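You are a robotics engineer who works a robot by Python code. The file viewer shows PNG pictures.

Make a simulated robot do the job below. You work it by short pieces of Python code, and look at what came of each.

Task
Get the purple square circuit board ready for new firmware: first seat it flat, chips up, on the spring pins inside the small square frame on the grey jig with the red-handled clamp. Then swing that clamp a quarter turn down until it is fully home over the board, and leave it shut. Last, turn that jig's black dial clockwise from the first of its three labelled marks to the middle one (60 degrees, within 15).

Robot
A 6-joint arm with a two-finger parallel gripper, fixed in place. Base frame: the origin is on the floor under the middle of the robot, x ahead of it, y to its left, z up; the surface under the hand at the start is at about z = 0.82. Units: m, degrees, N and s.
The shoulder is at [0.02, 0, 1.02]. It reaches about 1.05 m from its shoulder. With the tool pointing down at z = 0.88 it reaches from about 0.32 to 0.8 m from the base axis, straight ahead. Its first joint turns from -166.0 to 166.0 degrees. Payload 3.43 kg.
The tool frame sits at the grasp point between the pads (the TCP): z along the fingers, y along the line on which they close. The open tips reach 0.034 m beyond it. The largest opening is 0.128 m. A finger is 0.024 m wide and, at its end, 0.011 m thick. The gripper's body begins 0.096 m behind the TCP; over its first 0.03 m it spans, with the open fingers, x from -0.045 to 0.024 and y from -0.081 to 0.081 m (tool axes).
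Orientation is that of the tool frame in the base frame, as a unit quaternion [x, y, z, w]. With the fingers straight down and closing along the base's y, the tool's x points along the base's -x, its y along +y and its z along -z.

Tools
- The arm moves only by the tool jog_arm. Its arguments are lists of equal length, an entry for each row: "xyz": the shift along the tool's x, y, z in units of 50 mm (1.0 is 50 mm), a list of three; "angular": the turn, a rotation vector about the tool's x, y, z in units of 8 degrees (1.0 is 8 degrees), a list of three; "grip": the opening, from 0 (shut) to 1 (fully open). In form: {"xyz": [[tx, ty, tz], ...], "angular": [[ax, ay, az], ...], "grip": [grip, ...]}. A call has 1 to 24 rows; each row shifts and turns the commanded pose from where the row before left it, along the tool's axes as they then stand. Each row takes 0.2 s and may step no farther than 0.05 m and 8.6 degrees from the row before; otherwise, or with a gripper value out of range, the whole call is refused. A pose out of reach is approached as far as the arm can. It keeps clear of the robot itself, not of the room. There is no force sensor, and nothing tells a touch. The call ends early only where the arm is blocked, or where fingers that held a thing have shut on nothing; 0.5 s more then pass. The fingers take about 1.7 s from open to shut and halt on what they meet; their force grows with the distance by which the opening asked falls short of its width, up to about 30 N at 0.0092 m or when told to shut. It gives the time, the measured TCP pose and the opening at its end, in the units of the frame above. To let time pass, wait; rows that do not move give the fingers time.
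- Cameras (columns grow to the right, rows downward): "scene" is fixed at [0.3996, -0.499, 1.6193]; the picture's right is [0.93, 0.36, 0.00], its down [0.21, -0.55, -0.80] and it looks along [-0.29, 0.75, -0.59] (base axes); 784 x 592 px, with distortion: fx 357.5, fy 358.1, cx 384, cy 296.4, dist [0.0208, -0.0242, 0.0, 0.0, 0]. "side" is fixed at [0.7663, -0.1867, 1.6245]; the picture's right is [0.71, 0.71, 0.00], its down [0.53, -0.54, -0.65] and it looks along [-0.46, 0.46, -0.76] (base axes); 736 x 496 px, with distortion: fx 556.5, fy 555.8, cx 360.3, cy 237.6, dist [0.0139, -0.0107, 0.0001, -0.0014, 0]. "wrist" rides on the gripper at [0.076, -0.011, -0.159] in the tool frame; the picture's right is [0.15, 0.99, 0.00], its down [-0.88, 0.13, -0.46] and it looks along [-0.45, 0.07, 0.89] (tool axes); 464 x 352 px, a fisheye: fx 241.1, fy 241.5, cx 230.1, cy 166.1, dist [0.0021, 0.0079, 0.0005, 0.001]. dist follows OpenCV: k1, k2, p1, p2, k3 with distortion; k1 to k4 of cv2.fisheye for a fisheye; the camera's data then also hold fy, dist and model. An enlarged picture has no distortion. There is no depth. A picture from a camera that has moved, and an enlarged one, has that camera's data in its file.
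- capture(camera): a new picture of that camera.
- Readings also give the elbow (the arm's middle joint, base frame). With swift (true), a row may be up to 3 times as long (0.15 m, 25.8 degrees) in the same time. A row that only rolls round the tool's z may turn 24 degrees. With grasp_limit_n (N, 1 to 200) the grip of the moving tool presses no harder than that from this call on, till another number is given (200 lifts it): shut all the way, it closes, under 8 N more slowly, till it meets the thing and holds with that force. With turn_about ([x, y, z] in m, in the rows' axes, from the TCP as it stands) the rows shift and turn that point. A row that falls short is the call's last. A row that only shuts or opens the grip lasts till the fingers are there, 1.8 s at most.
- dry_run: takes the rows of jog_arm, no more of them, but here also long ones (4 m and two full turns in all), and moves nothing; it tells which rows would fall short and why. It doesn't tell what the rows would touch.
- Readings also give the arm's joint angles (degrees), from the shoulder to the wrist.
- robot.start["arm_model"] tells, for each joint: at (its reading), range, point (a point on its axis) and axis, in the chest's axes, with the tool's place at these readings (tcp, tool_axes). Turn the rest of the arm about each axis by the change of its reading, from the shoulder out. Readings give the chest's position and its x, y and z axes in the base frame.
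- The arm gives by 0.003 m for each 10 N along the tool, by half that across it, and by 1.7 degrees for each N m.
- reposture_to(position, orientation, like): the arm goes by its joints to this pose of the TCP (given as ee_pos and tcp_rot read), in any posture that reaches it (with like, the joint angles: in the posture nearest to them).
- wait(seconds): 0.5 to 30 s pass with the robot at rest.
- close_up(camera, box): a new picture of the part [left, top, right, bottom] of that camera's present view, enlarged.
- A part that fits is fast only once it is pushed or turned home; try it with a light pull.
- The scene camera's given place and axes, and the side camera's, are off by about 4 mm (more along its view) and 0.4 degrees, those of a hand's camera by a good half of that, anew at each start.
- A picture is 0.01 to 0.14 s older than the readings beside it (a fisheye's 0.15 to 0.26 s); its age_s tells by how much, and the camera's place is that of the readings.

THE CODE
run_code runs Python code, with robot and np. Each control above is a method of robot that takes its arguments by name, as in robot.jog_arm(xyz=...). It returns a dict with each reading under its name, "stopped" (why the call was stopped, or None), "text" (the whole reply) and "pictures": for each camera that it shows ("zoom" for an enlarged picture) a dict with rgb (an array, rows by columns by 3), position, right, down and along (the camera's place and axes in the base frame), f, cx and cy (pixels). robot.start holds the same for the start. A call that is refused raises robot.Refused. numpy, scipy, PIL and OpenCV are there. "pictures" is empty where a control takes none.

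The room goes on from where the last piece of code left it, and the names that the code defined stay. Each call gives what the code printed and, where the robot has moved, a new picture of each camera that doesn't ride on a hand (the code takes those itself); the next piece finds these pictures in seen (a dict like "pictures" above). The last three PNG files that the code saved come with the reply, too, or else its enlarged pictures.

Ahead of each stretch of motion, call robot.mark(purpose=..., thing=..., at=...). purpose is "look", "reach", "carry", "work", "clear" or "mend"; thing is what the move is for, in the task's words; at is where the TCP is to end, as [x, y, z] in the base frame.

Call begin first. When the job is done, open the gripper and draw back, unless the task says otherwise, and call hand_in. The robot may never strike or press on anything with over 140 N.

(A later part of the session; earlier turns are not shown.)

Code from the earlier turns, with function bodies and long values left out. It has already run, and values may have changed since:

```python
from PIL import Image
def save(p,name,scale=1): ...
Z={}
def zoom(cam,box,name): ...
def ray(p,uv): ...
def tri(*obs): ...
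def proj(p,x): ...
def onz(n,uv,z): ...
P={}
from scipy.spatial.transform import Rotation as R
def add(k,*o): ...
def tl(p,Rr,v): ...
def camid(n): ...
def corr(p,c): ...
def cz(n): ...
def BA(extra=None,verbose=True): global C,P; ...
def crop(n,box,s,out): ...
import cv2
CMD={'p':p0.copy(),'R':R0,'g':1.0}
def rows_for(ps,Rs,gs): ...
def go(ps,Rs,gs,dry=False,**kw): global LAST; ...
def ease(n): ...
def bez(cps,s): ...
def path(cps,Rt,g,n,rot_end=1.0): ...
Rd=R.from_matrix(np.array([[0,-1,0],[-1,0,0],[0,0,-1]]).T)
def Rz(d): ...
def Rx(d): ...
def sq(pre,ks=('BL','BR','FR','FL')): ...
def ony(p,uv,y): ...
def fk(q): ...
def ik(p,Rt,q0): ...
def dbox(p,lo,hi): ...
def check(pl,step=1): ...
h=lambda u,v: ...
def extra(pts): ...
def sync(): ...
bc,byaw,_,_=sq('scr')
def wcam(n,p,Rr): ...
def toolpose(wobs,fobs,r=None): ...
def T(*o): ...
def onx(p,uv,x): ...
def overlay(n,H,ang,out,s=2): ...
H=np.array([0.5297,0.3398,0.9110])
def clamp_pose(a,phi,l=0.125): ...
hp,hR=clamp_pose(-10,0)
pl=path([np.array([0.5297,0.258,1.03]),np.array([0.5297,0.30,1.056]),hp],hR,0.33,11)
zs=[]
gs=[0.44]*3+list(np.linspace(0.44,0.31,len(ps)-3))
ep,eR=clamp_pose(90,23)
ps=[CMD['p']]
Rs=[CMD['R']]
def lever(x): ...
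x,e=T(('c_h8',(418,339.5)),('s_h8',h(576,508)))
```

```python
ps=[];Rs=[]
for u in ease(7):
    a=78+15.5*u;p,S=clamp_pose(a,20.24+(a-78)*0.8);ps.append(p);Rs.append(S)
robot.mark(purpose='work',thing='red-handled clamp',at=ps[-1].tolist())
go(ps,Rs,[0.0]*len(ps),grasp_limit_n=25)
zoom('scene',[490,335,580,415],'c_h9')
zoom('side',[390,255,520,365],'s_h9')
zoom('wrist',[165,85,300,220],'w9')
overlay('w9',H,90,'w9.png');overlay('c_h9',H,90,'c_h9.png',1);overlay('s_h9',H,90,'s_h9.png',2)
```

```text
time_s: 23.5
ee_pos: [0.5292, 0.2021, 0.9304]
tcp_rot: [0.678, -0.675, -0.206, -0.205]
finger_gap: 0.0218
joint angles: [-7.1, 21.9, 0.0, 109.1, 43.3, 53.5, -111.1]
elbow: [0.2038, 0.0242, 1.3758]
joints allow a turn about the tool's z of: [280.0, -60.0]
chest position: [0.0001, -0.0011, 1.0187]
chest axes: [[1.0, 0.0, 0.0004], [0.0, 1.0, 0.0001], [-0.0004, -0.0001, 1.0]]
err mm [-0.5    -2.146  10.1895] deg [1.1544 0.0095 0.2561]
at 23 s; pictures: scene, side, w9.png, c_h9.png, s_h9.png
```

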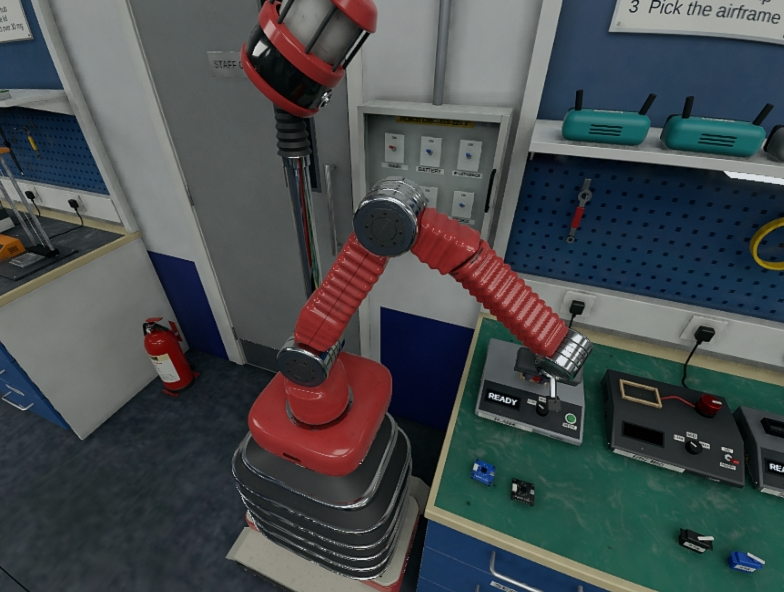

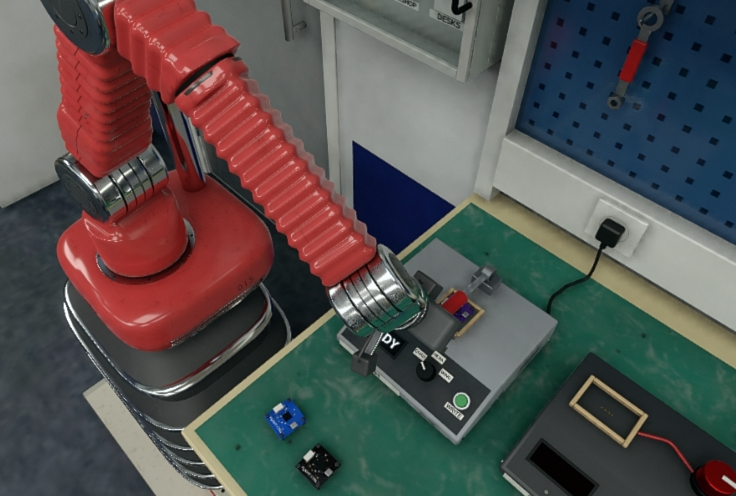

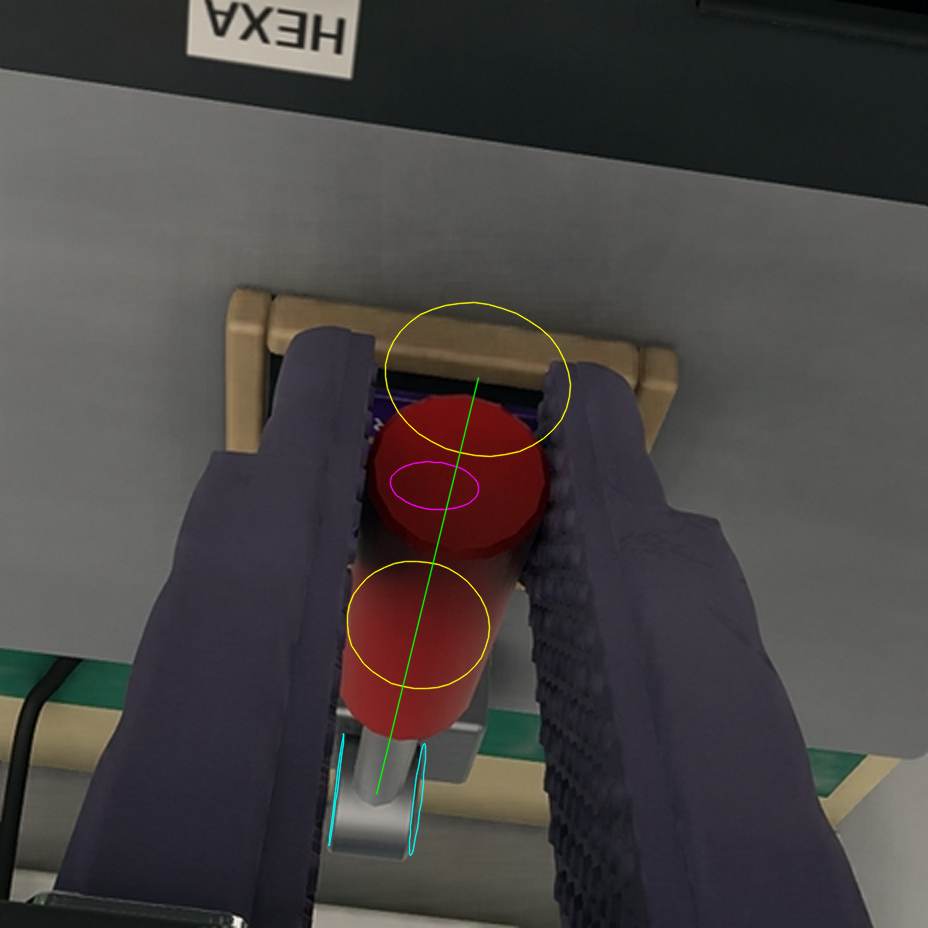

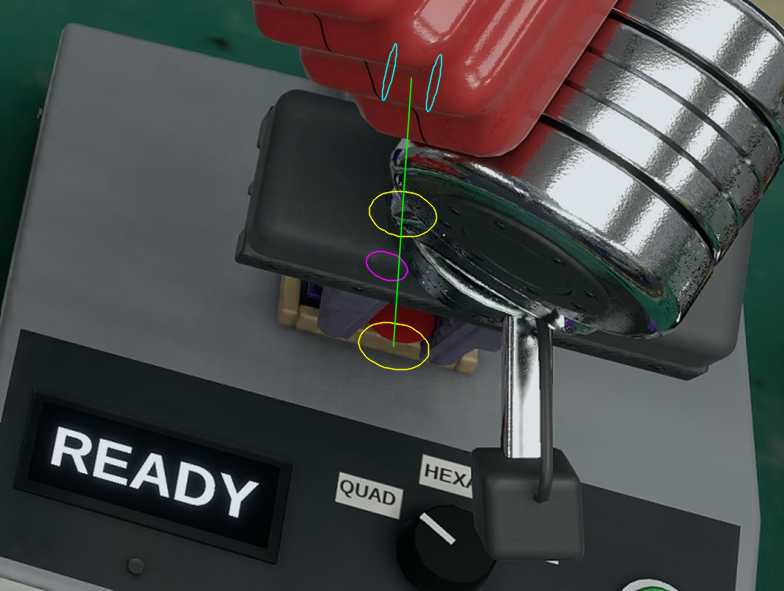

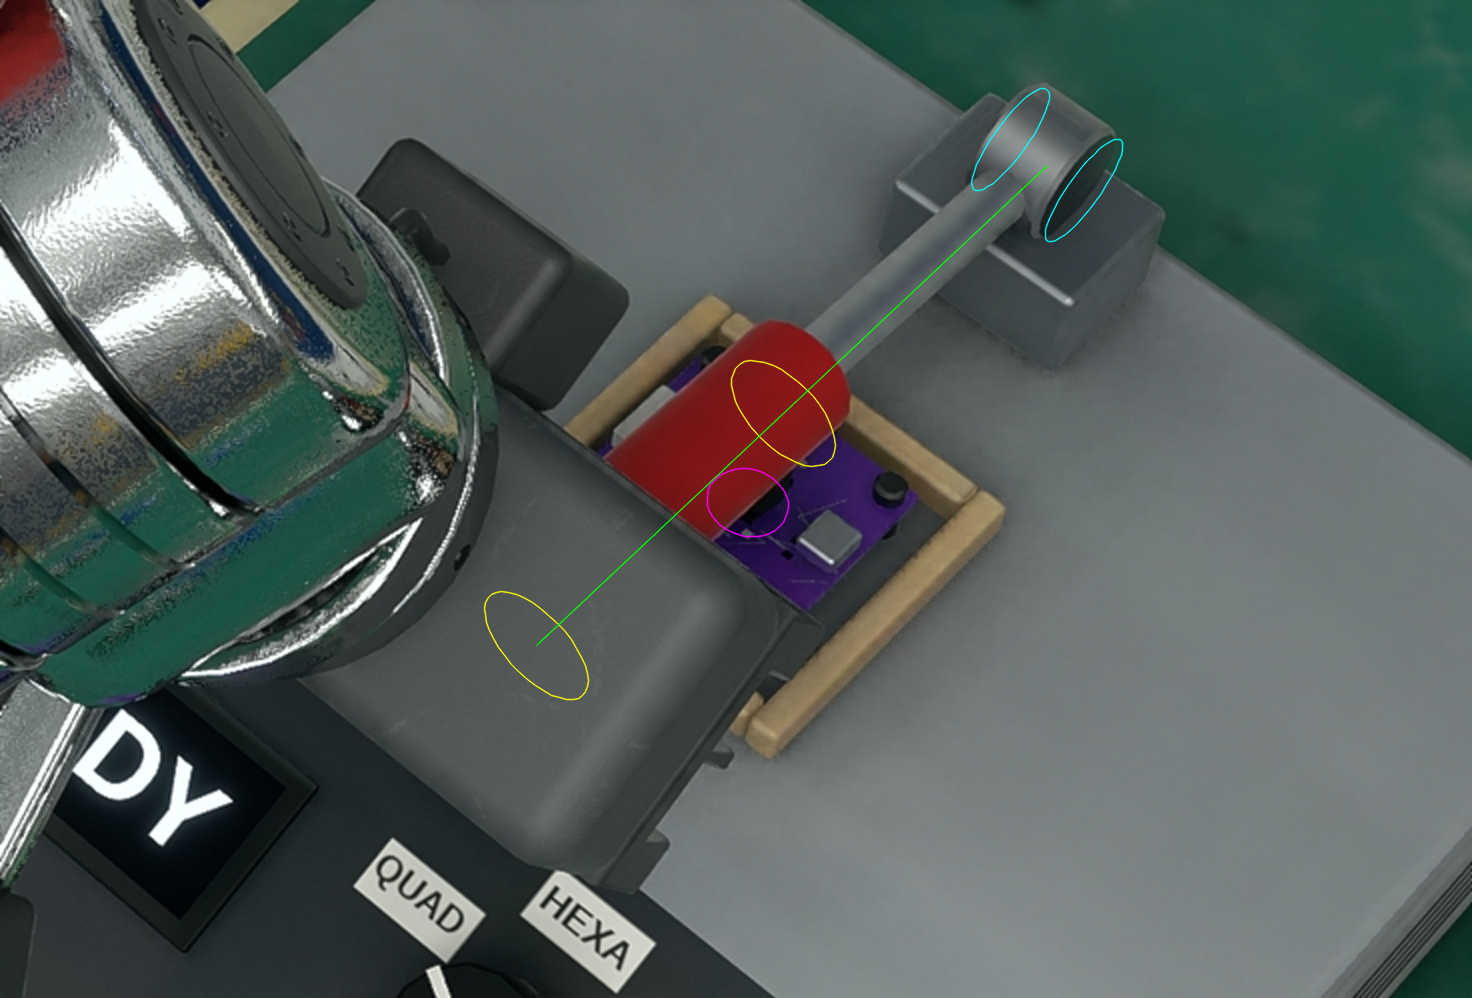

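```python
zoom('side',[430,260,510,335],'s_h9b');save(Z['s_h9b'],'s_h9b.png',2)
zoom('scene',[518,360,560,392],'c_h9b')
zoom('wrist',[195,125,265,215],'w9b');save(Z['w9b'],'w9b.png',2)
x=onx(cz('w9'),h(459,472),0.5297);print(x)
x,e=T(('c_h9',(402,319)),('w9',h(459,472)));print(x,e,lever(x))
for a in (83,84,85,86): print(a,proj(cz('w9'),H+Rx(a).apply([0,0,0.139]))*2,proj(cz('c_h9'),H+Rx(a).apply([0,-0.011,0.139])))
```

```text
[0.5297 0.2141 0.9153]
[0.5302 0.2024 0.9224] 0.0006075325245088417 (np.float64(85.2737941102091), np.float64(0.1378543227552109))
83 [463.9932 507.4238] [397.8616 332.3908]
84 [465.9321 488.2468] [396.0612 337.3669]
85 [467.803  469.4367] [394.2716 342.2391]
86 [469.6055 451.0053] [392.4934 347.0058]
at 23 s; pictures: s_h9b.png, c_h9b.png, w9b.png
```

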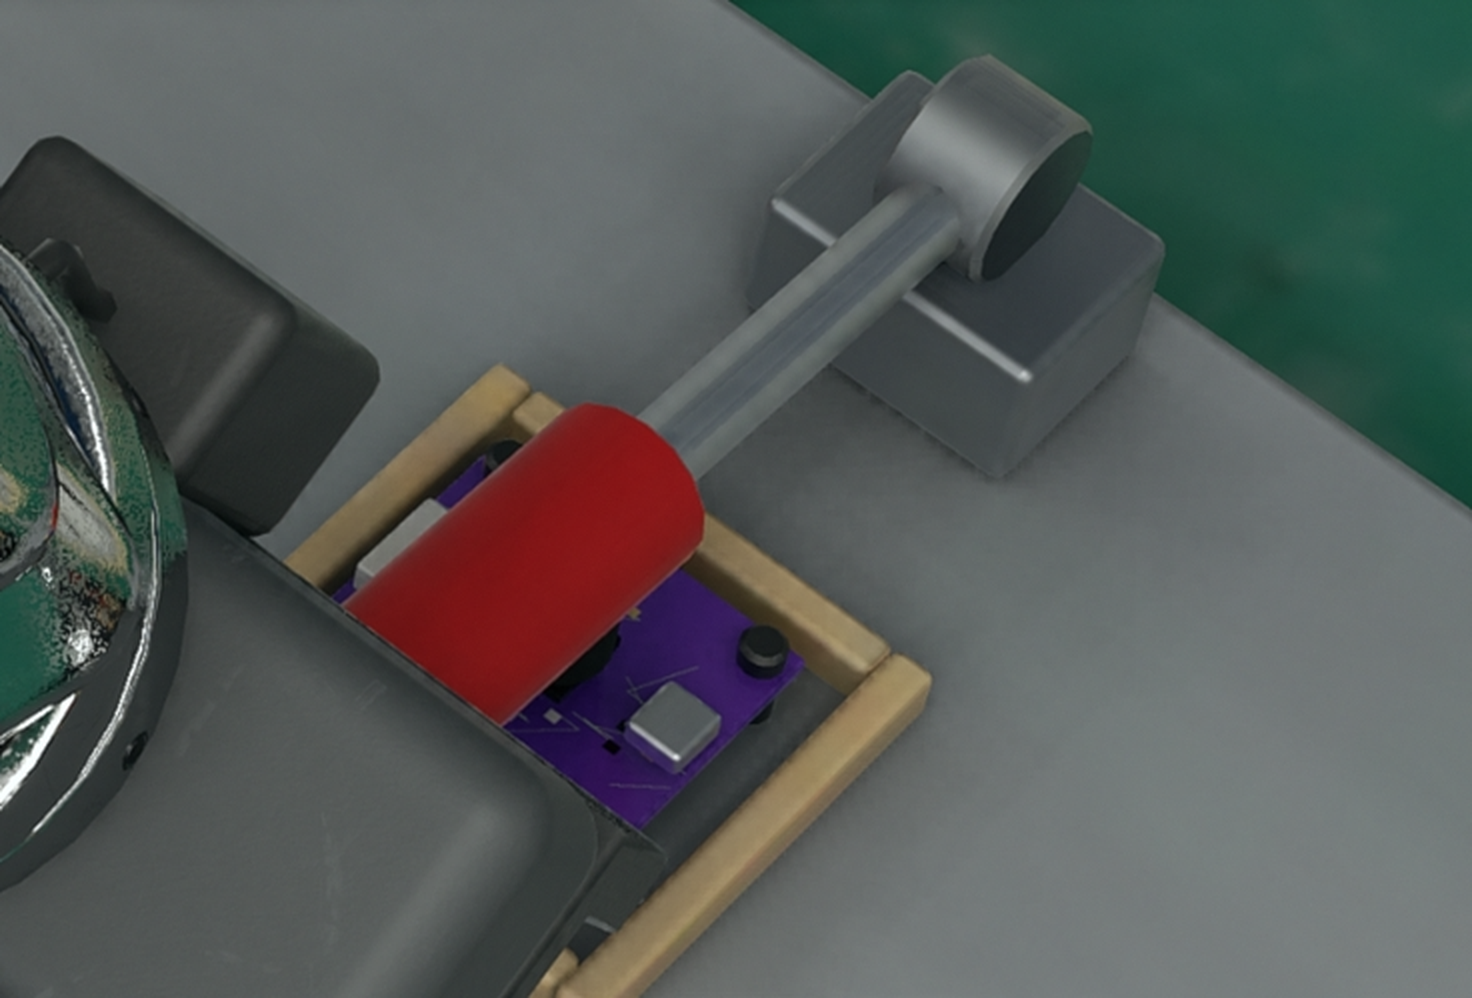

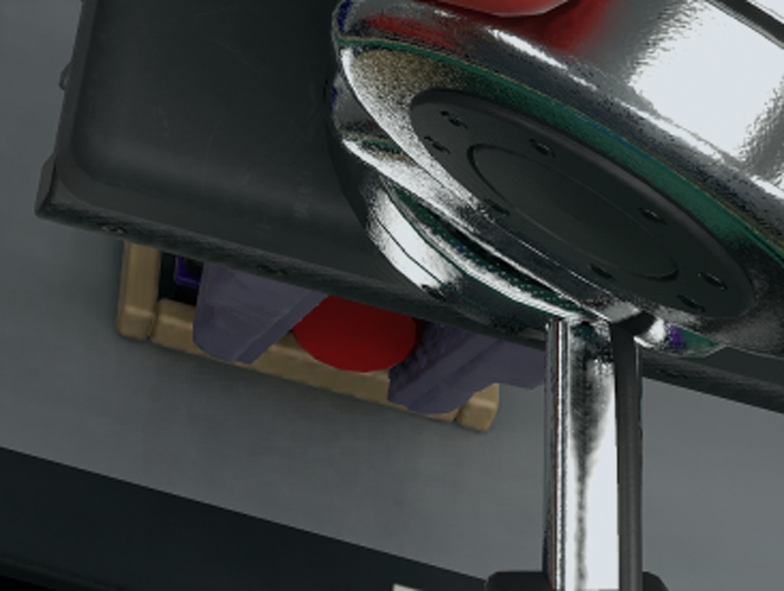

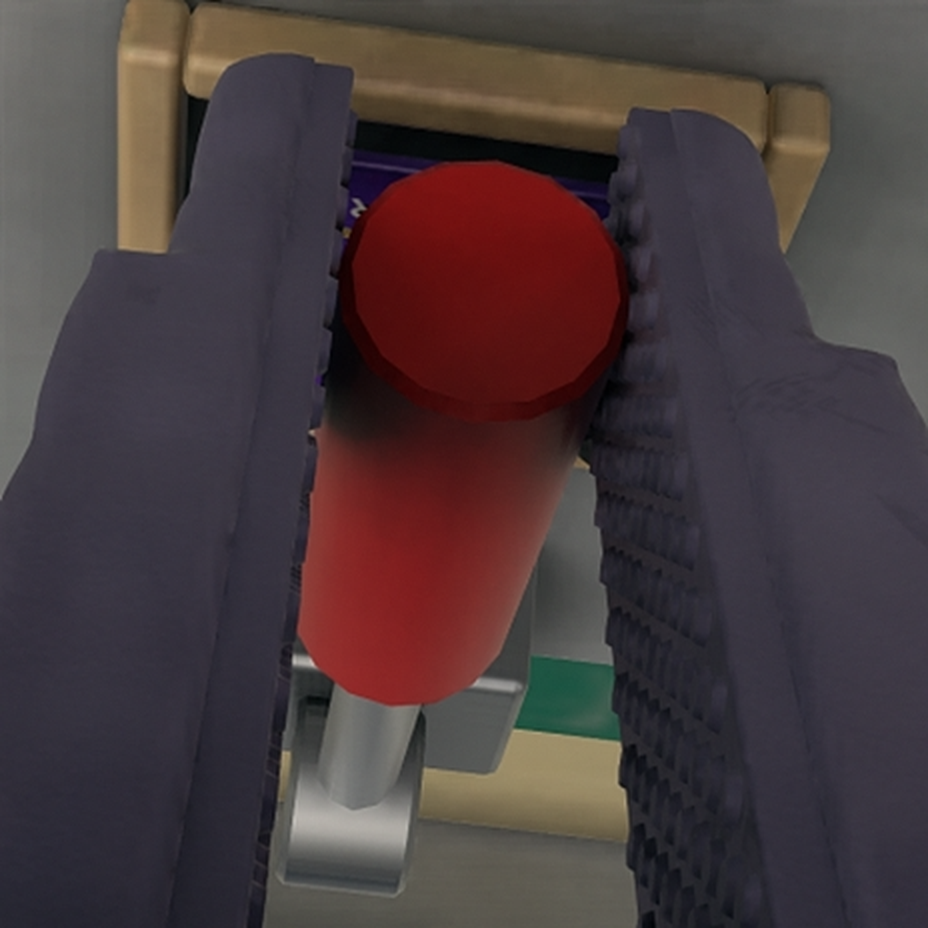

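```python
def ov(n,box,s,curves,out,gam=0.55):
    im=Image.fromarray(Z[n]['rgb'].astype(np.uint8)).crop(box);im=im.resize((im.width*s,im.height*s),Image.BICUBIC)
    im=((np.asarray(im)/255.)**gam*255).astype(np.uint8).copy();c=cz(n)
    for pts,col in curves:
        cv2.polylines(im,[np.array([((proj(c,x)-box[:2]+0.5)*s-0.5)*16 for x in pts]).round().astype(np.int32)],False,col,1,cv2.LINE_AA,4)
    Image.fromarray(im).save(out)
t=np.linspace(0,2*np.pi,50)
im=Z['w0_frame']['rgb'].astype(float)[:,:,1]
mid=[]
for u in range(316,343,2):
    col=im[355:410,u];dark=np.median(col[20:35])
    top=355+np.clip((col[:20]-dark)/(col[:3].mean()-dark),0,1).sum()-0.5
    bot=410-np.clip((col[35:]-dark)/(col[-3:].mean()-dark),0,1).sum()-0.5
    mid.append(onx(cz('w0_frame'),(u,(top+bot)/2),0.5297))
mid=np.array(mid);k=np.polyfit(mid[:,1],mid[:,2],1);print('pad tilt at start',np.degrees(np.arctan(-k[0])),mid[0],mid[-1])
ov('w0_frame',(295,335,420,464),7,[],'a.png')
ov('s_clamp',(315,165,425,255),8,[],'b.png')
ov('s_h9b',(220,270,380,390),6,[([np.array([0.5297+0.0075*np.cos(a),0.2598+0.0075*np.sin(a),z]) for a in t],col) for z,col in[(0.896,(255,255,0)),(0.891,(0,255,0))]],'c.png')
for nm,a,b in [('chip',(361,265),(423,309)),('conn',(273,200),(312,284))]:
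    x,e=T(('s_board',a),('c_board',b));print(nm,x,x[2]-bc[2]+0.8914,e)
```

```text
pad tilt at start 5.2411338213846665 [0.5297 0.3326 0.9909] [0.5297 0.3421 0.9901]
chip [0.609  0.0764 0.8304] 0.8905590063969544 7.313218462645684e-05
conn [0.5884 0.0728 0.8326] 0.8927577699321617 0.0003485258921828013
at 23 s; pictures: a.png, b.png, c.png
```

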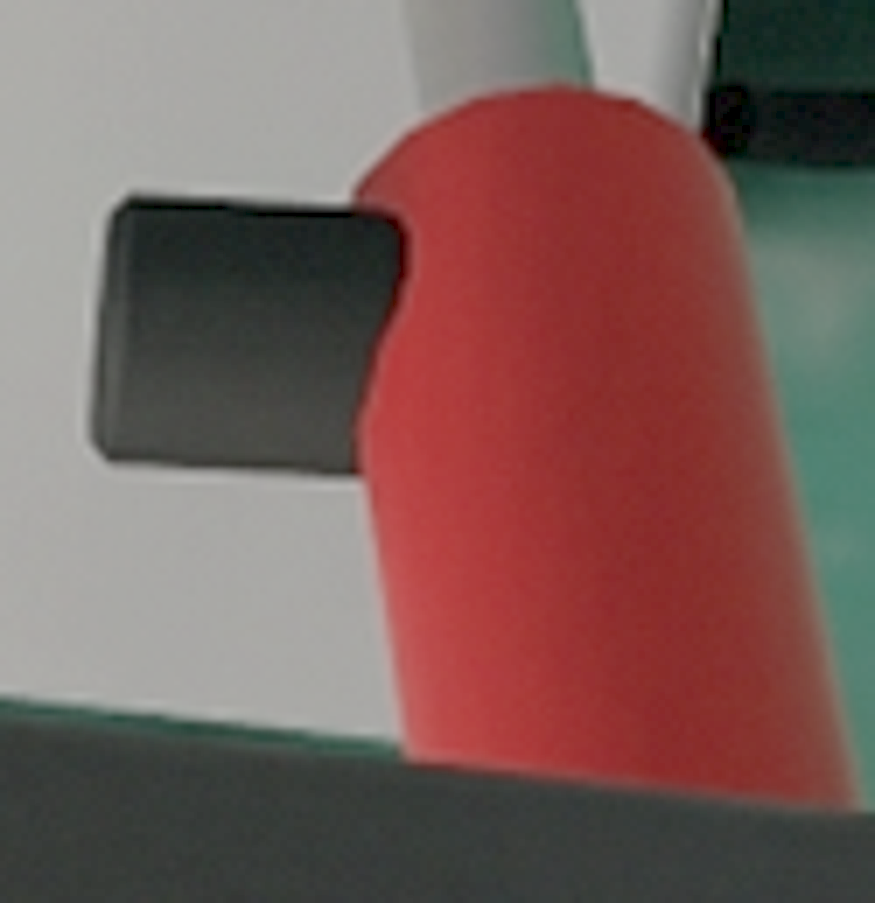

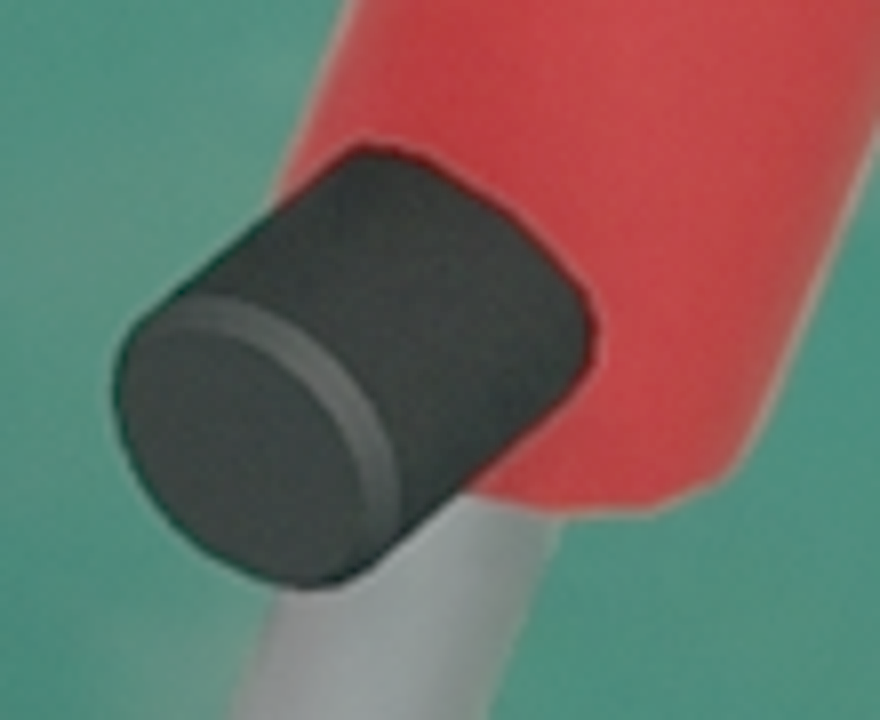

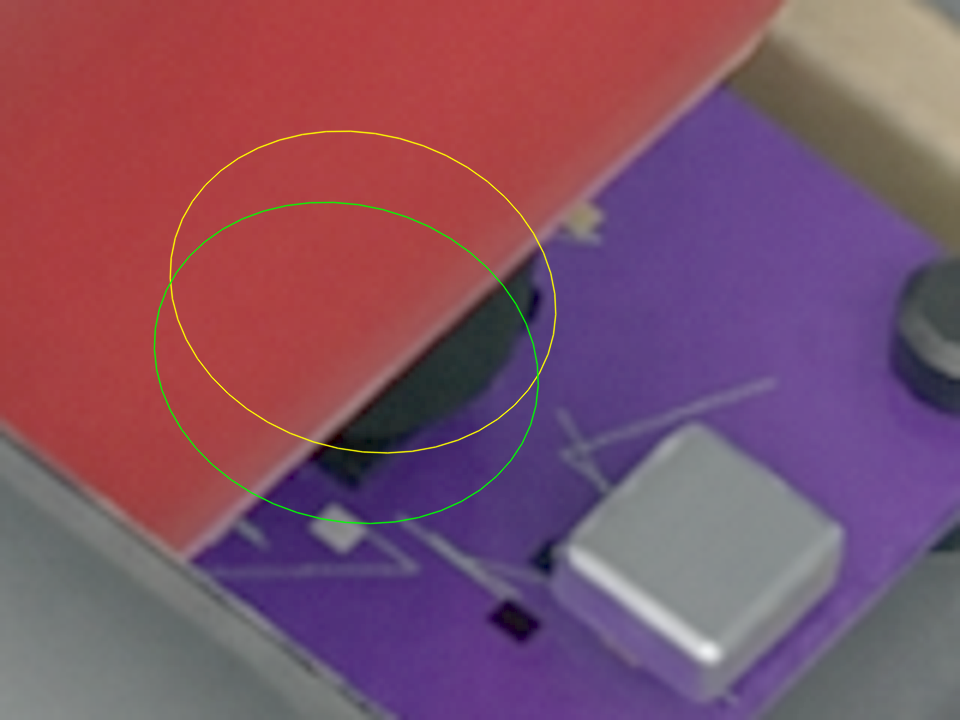

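```python
tgt=CMD['p']+np.array([0,-0.001,0.008])
robot.mark(purpose='clear',thing='red-handled clamp',at=tgt.tolist())
mp=(CMD['p']+tgt)/2
go([mp,tgt,tgt],[CMD['R']]*3,[0,0,0.33])
zoom('side',[430,260,510,335],'s_h10');save(Z['s_h10'],'s_h10.png',2)
L=np.array([P[k] for k in ['hexTL','hexTR','hexBR','hexBL','quadTL','quadBL','wingTR','wingBR']]);Lc=L.mean(0)
n=np.linalg.svd(L-Lc)[2][2];n*=np.sign(n[2]);print('normal',n,np.degrees(np.arctan2(-n[1],n[2])))
dt,e=T(('s_dial',(326.5,270)),('c_dial',(378,310)));print(dt,e,'height',(dt-Lc)@n)
tilt=np.degrees(np.arctan2(-n[1],n[2]));Sp=Rx(tilt);n=Sp.apply([0,0,1]);dh=(dt-Lc)@n
v=Sp.inv().apply(P['ptrOut']-P['ptrIn']);print('pointer',np.degrees(np.arctan2(v[0],v[1])))
cur=[([dt+Sp.apply([r*np.cos(a),r*np.sin(a),z]) for a in t],(255,255,0)) for r,z in[(0.0125,0),(0.014,-dh)]]
ov('s_dial',(220,160,460,400),3,cur,'a.png');ov('c_dial',(250,210,490,450),3,cur,'b.png')
print('button',T(('c_jig',(510,421)),('s_jig',(388,405))))
```

```text
time_s: 24.7
ee_pos: [0.5311, 0.203, 0.9282]
tcp_rot: [0.679, -0.677, -0.202, -0.199]
finger_gap: 0.0422
joint angles: [-7.4, 22.0, 0.0, 109.1, 42.5, 52.9, -110.3]
elbow: [0.2023, 0.0265, 1.3745]
joints allow a turn about the tool's z of: [280.0, -60.0]
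chest position: [0.0004, -0.0008, 1.0186]
chest axes: [[1.0, 0.0, -0.0004], [0.0, 1.0, 0.0], [0.0004, 0.0, 1.0]]
err mm [ 1.4    -0.246  -0.0105] deg [0.3083 0.1878 0.2239]
normal [-0.0062 -0.3889  0.9212] 22.889072560306317
[0.5592 0.151  0.8786] 0.00010143356538053804 height 0.01901554111803025
pointer -59.26459448767076
button (array([0.6238, 0.1562, 0.867 ]), np.float64(0.00013374816314518052))
at 25 s; pictures: scene, side, s_h10.png, a.png, b.png
```

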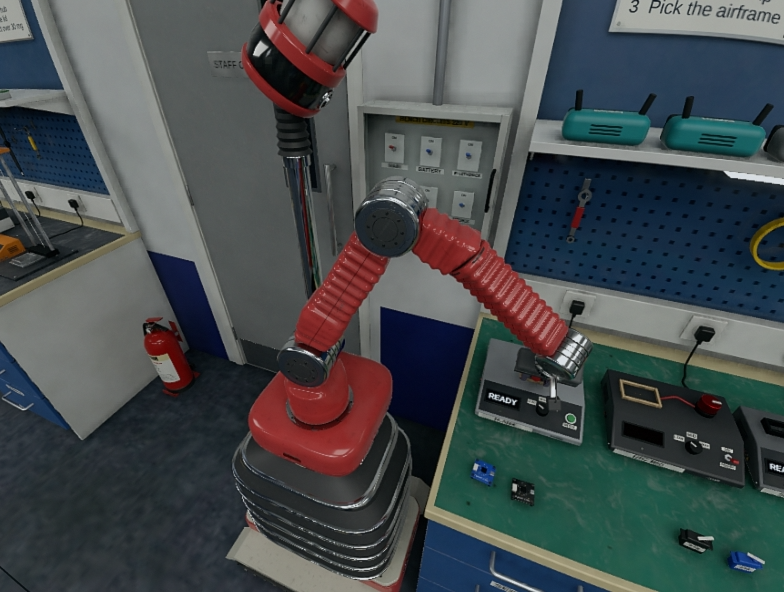

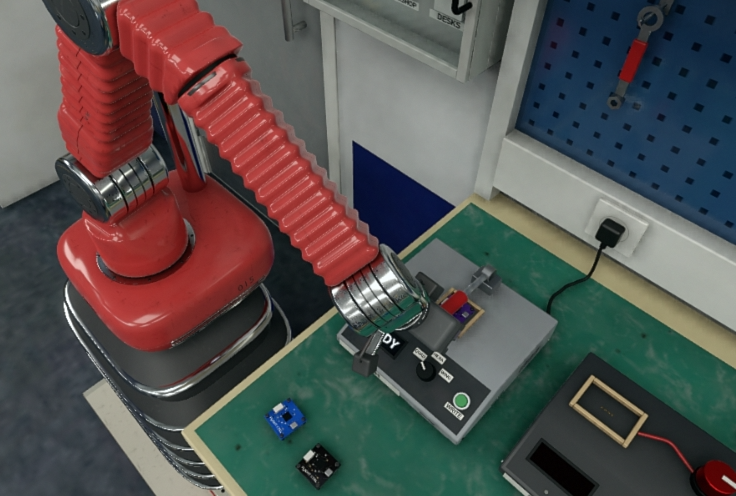

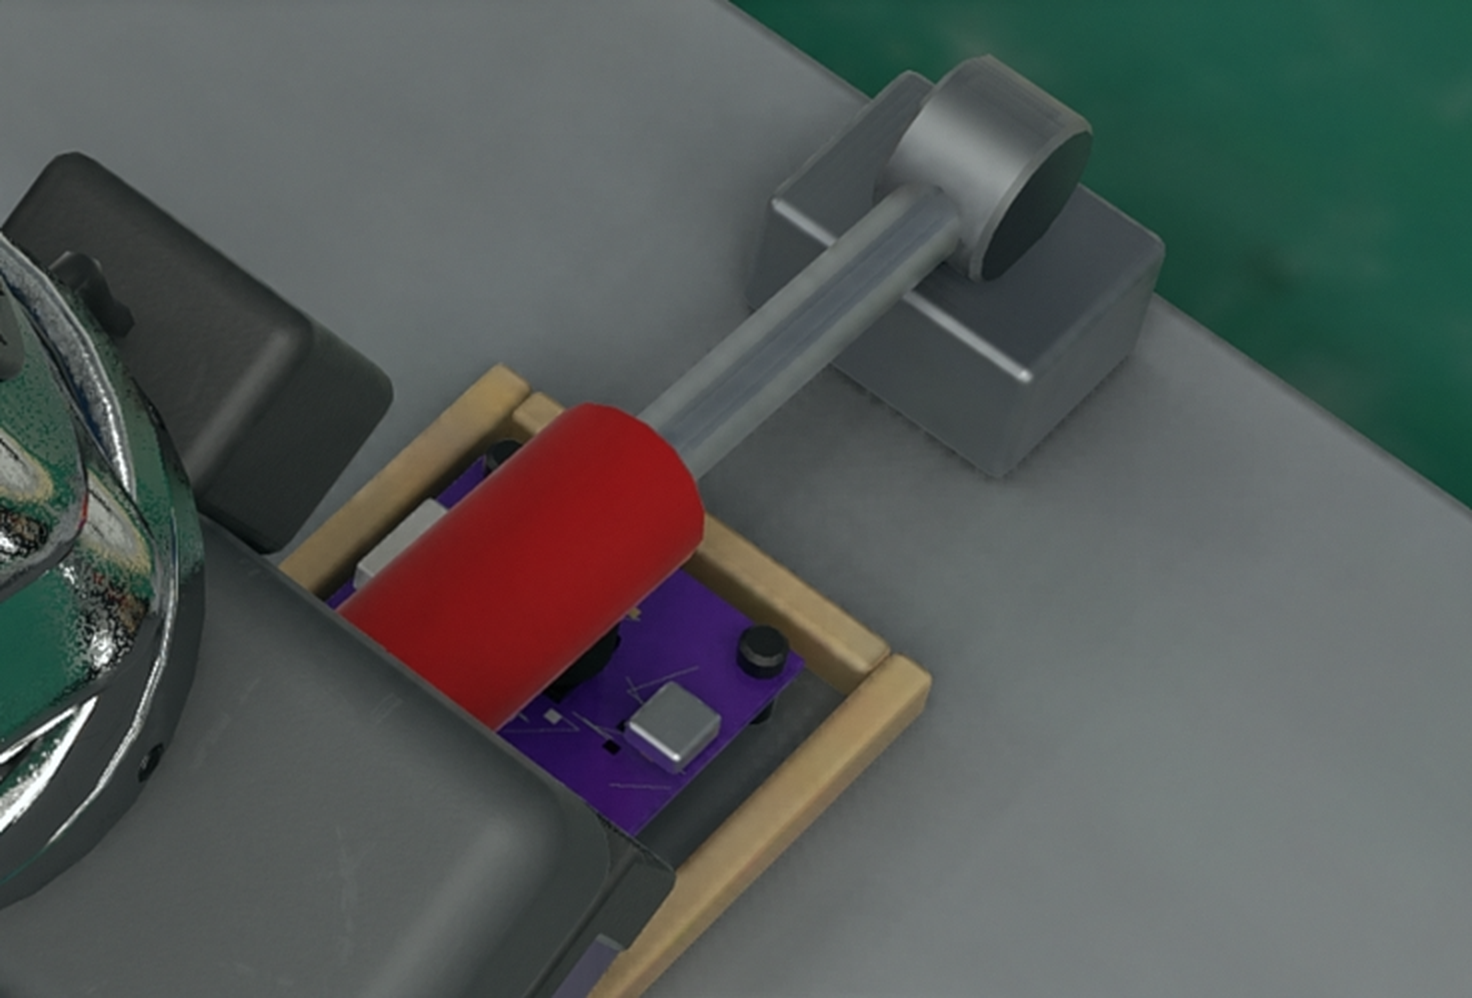

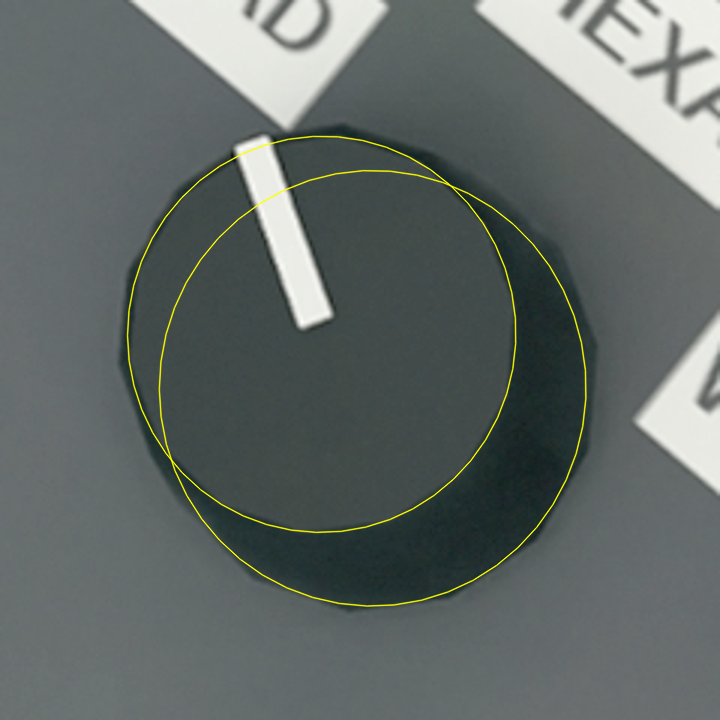

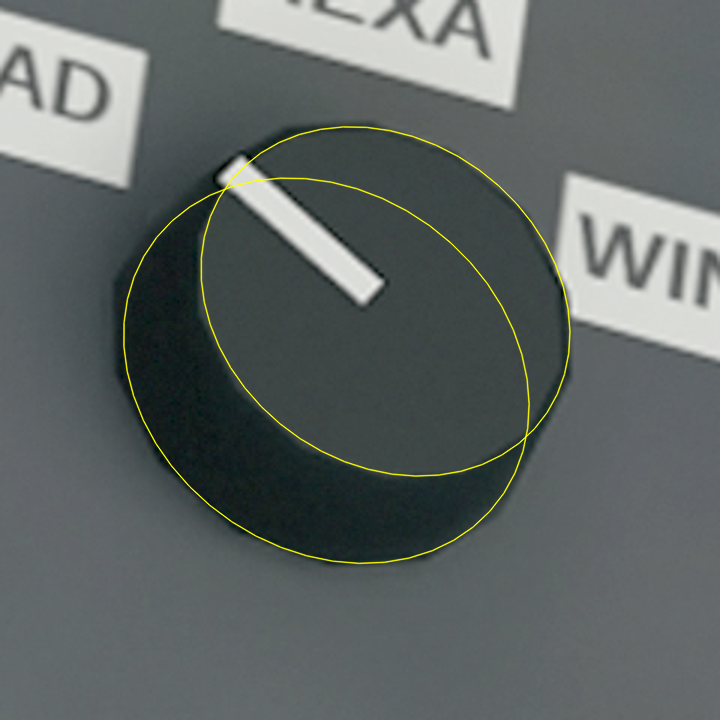

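```python
dp=dt+0.020*n;dR=Sp*Rd
pl=path([np.array([0.528,0.145,0.942]),np.array([0.5605,0.121,0.948]),dp],dR,0.36,11,rot_end=0.8)
robot.mark(purpose='reach',thing='black dial',at=dp.tolist())
go(*pl)
zoom('wrist',[165,85,300,220],'w11');save(Z['w11'],'w11.png',2)
zoom('side',[385,325,485,410],'s_d11')
zoom('scene',[510,385,580,430],'c_d11')
```

```text
time_s: 27.2
ee_pos: [0.5596, 0.143, 0.8968]
tcp_rot: [0.693, -0.693, -0.142, -0.14]
finger_gap: 0.0457
joint angles: [-4.7, 26.1, 0.0, 104.4, 29.9, 51.7, -104.6]
elbow: [0.2324, 0.0154, 1.3604]
joints allow a turn about the tool's z of: [270.0, -60.0]
chest position: [0.0004, -0.0008, 1.0186]
chest axes: [[1.0, 0.0, -0.0004], [0.0, 1.0, 0.0], [0.0004, 0.0, 1.0]]
err mm [ 0.366  -0.1968 -0.1892] deg [0.1121 0.1588 0.0322]
at 27 s; pictures: scene, side, w11.png, s_d11.png, c_d11.png
```

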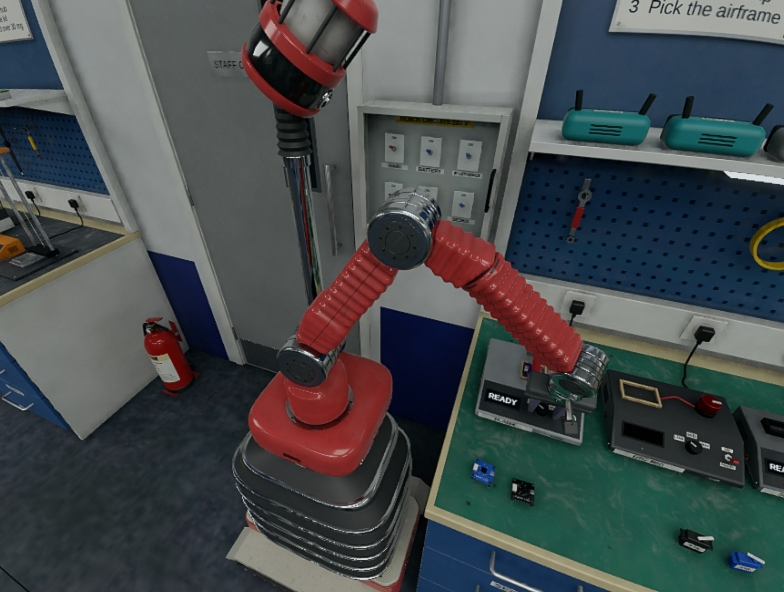

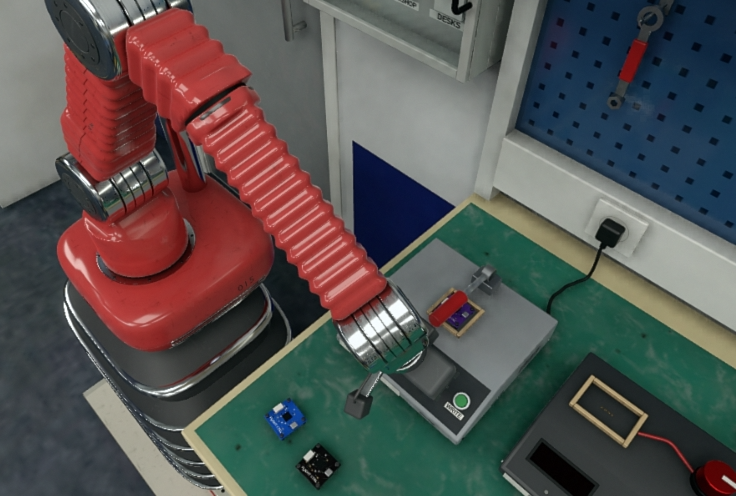

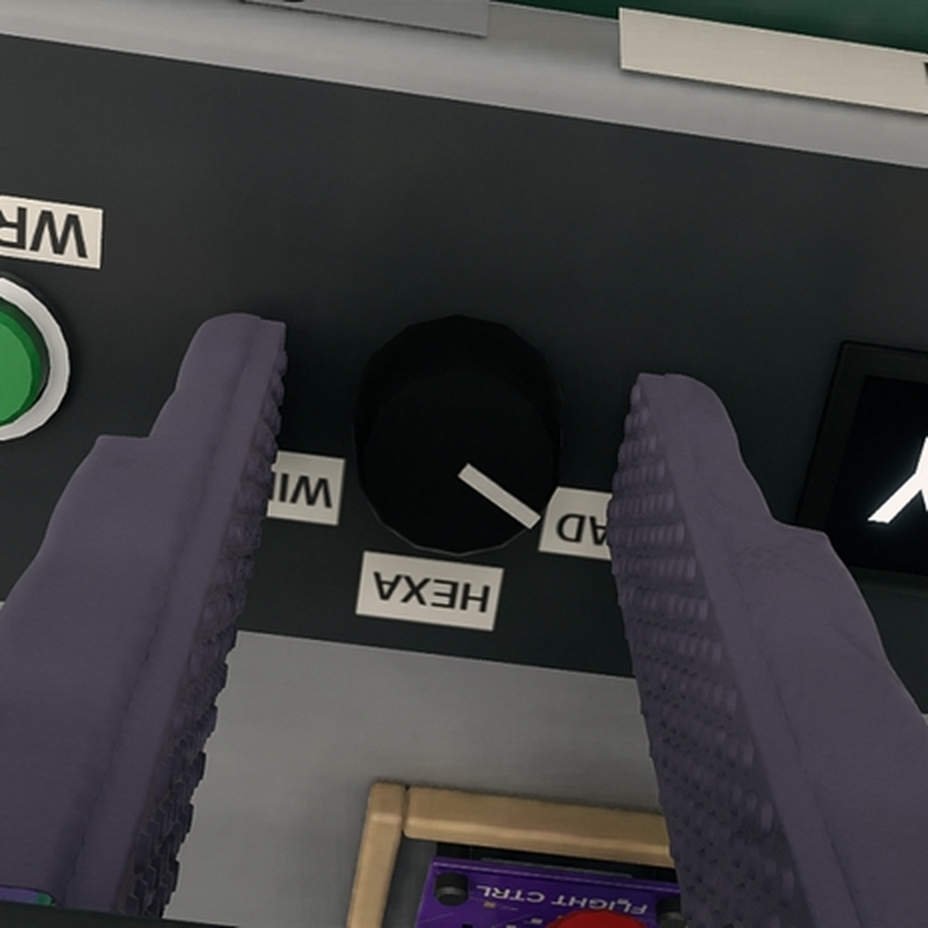

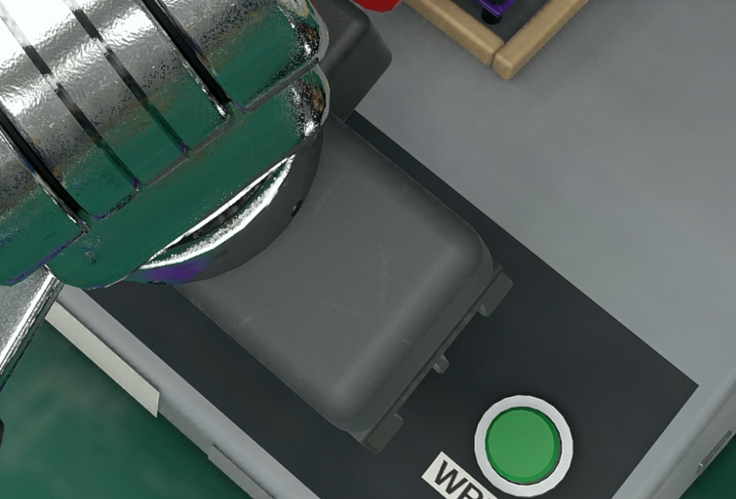

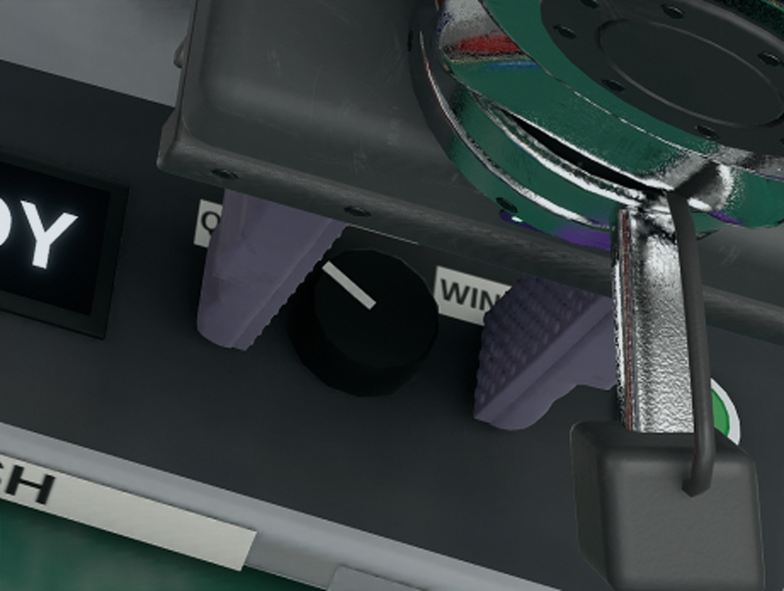

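```python
wc=wcam('w11',np.zeros(3),R.identity());off=onz(wc,h(458,465),0.020);print('dial top in tool',off)
assert np.linalg.norm(off[:2])<0.002
robot.mark(purpose='work',thing='black dial',at=dp.tolist())
ps=[dp]*8;Rs=[dR]+[dR*Rz(61*u) for u in ease(7)]
go(ps,Rs,[0.0]*8,grasp_limit_n=20)
zoom('wrist',[165,85,300,220],'w12');save(Z['w12'],'w12.png',2)
zoom('scene',[510,385,580,430],'c_d12')
```

```text
dial top in tool [0.0012 0.0005 0.02  ]
time_s: 30.2
ee_pos: [0.5575, 0.144, 0.8964]
tcp_rot: [-0.247, 0.948, 0.196, 0.045]
finger_gap: 0.0291
joint angles: [-4.7, 26.1, 0.0, 104.5, 29.9, 52.1, -43.7]
elbow: [0.2324, 0.0154, 1.3604]
joints allow a turn about the tool's z of: [210.0, -130.0]
chest position: [0.0002, -0.0008, 1.0186]
chest axes: [[1.0, 0.0, -0.0002], [0.0, 1.0, 0.0], [0.0002, 0.0, 1.0]]
err mm [-1.734   0.8032 -0.5892] deg [0.3032 0.5783 0.3243]
at 30 s; pictures: scene, side, w12.png, c_d12.png
```

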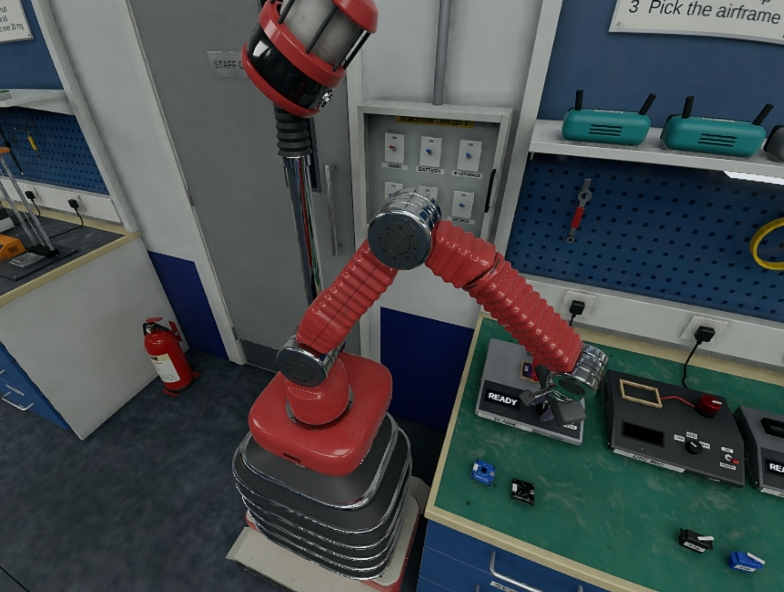

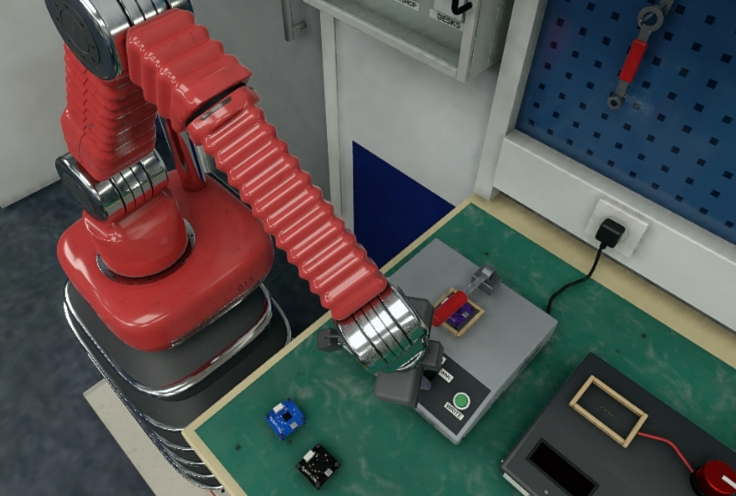

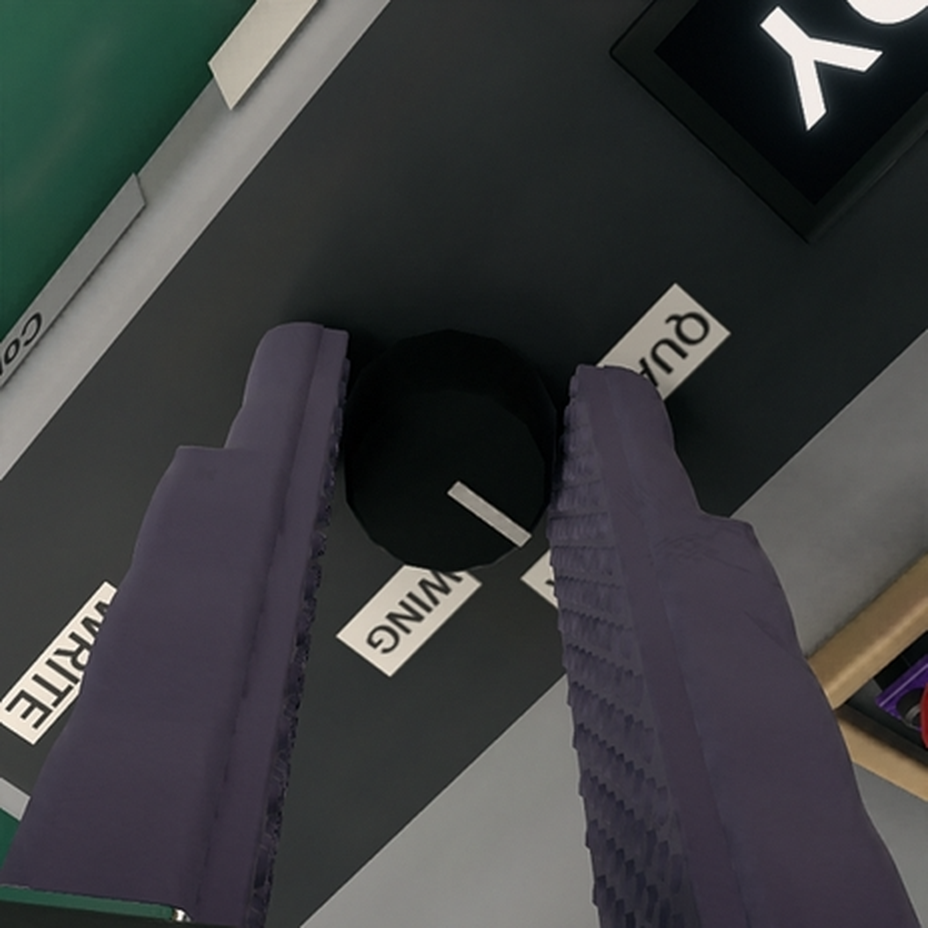

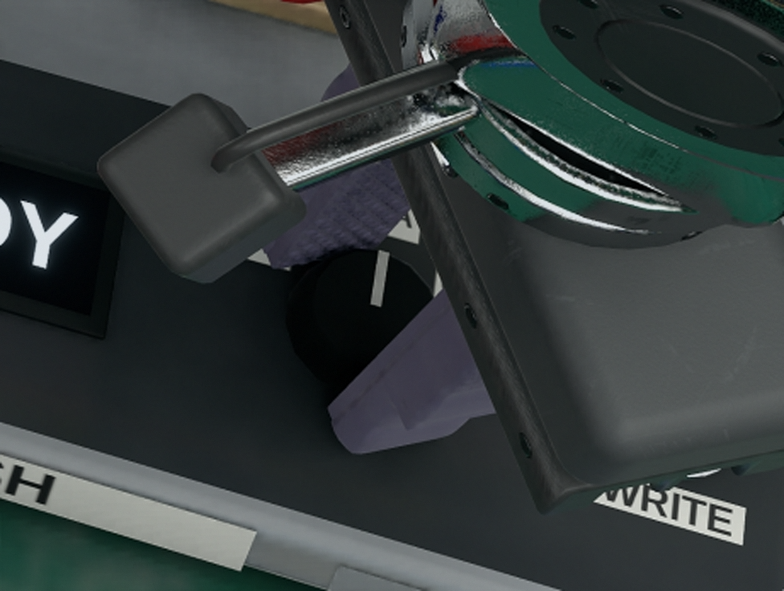

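```python
def onp(nm,uv):
    o,d=ray(cz(nm),uv);return o+d*((dt-o)@n)/(d@n)
v=Sp.inv().apply(onp('c_d12',(384,252))-onp('c_d12',(376,305)));a=np.degrees(np.arctan2(v[0],v[1]));print('pointer',a)
assert abs(a)<6
back=dp+0.14*n
robot.mark(purpose='clear',thing='black dial',at=back.tolist())
e=ease(7)
go([dp]+[dp+0.14*n*u for u in e],[CMD['R']]*8,[0.36,0.36,0.4,0.52,0.66,0.8,0.92,1.0])
zoom('scene',[465,320,605,450],'c_end')
zoom('side',[390,255,520,400],'s_end')
zoom('wrist',[165,60,300,220],'w_end');save(Z['w_end'],'w_end.png',2)
```

```text
pointer 0.7739896184192361
time_s: 32.7
ee_pos: [0.5613, 0.0872, 1.0249]
tcp_rot: [-0.245, 0.948, 0.195, 0.05]
finger_gap: 0.1281
joint angles: [1.2, 17.6, 0.0, 96.9, 25.1, 68.1, -40.3]
elbow: [0.1799, -0.0045, 1.3875]
joints allow a turn about the tool's z of: [210.0, -130.0]
chest position: [0.0004, -0.0008, 1.0186]
chest axes: [[1.0, 0.0, -0.0004], [0.0, 1.0, 0.0], [0.0004, 0.0, 1.0]]
err mm [ 2.066  -1.5441 -1.0655] deg [ 0.3466  0.0506 -0.009 ]
at 33 s; pictures: scene, side, c_end.png, s_end.png, w_end.png
```

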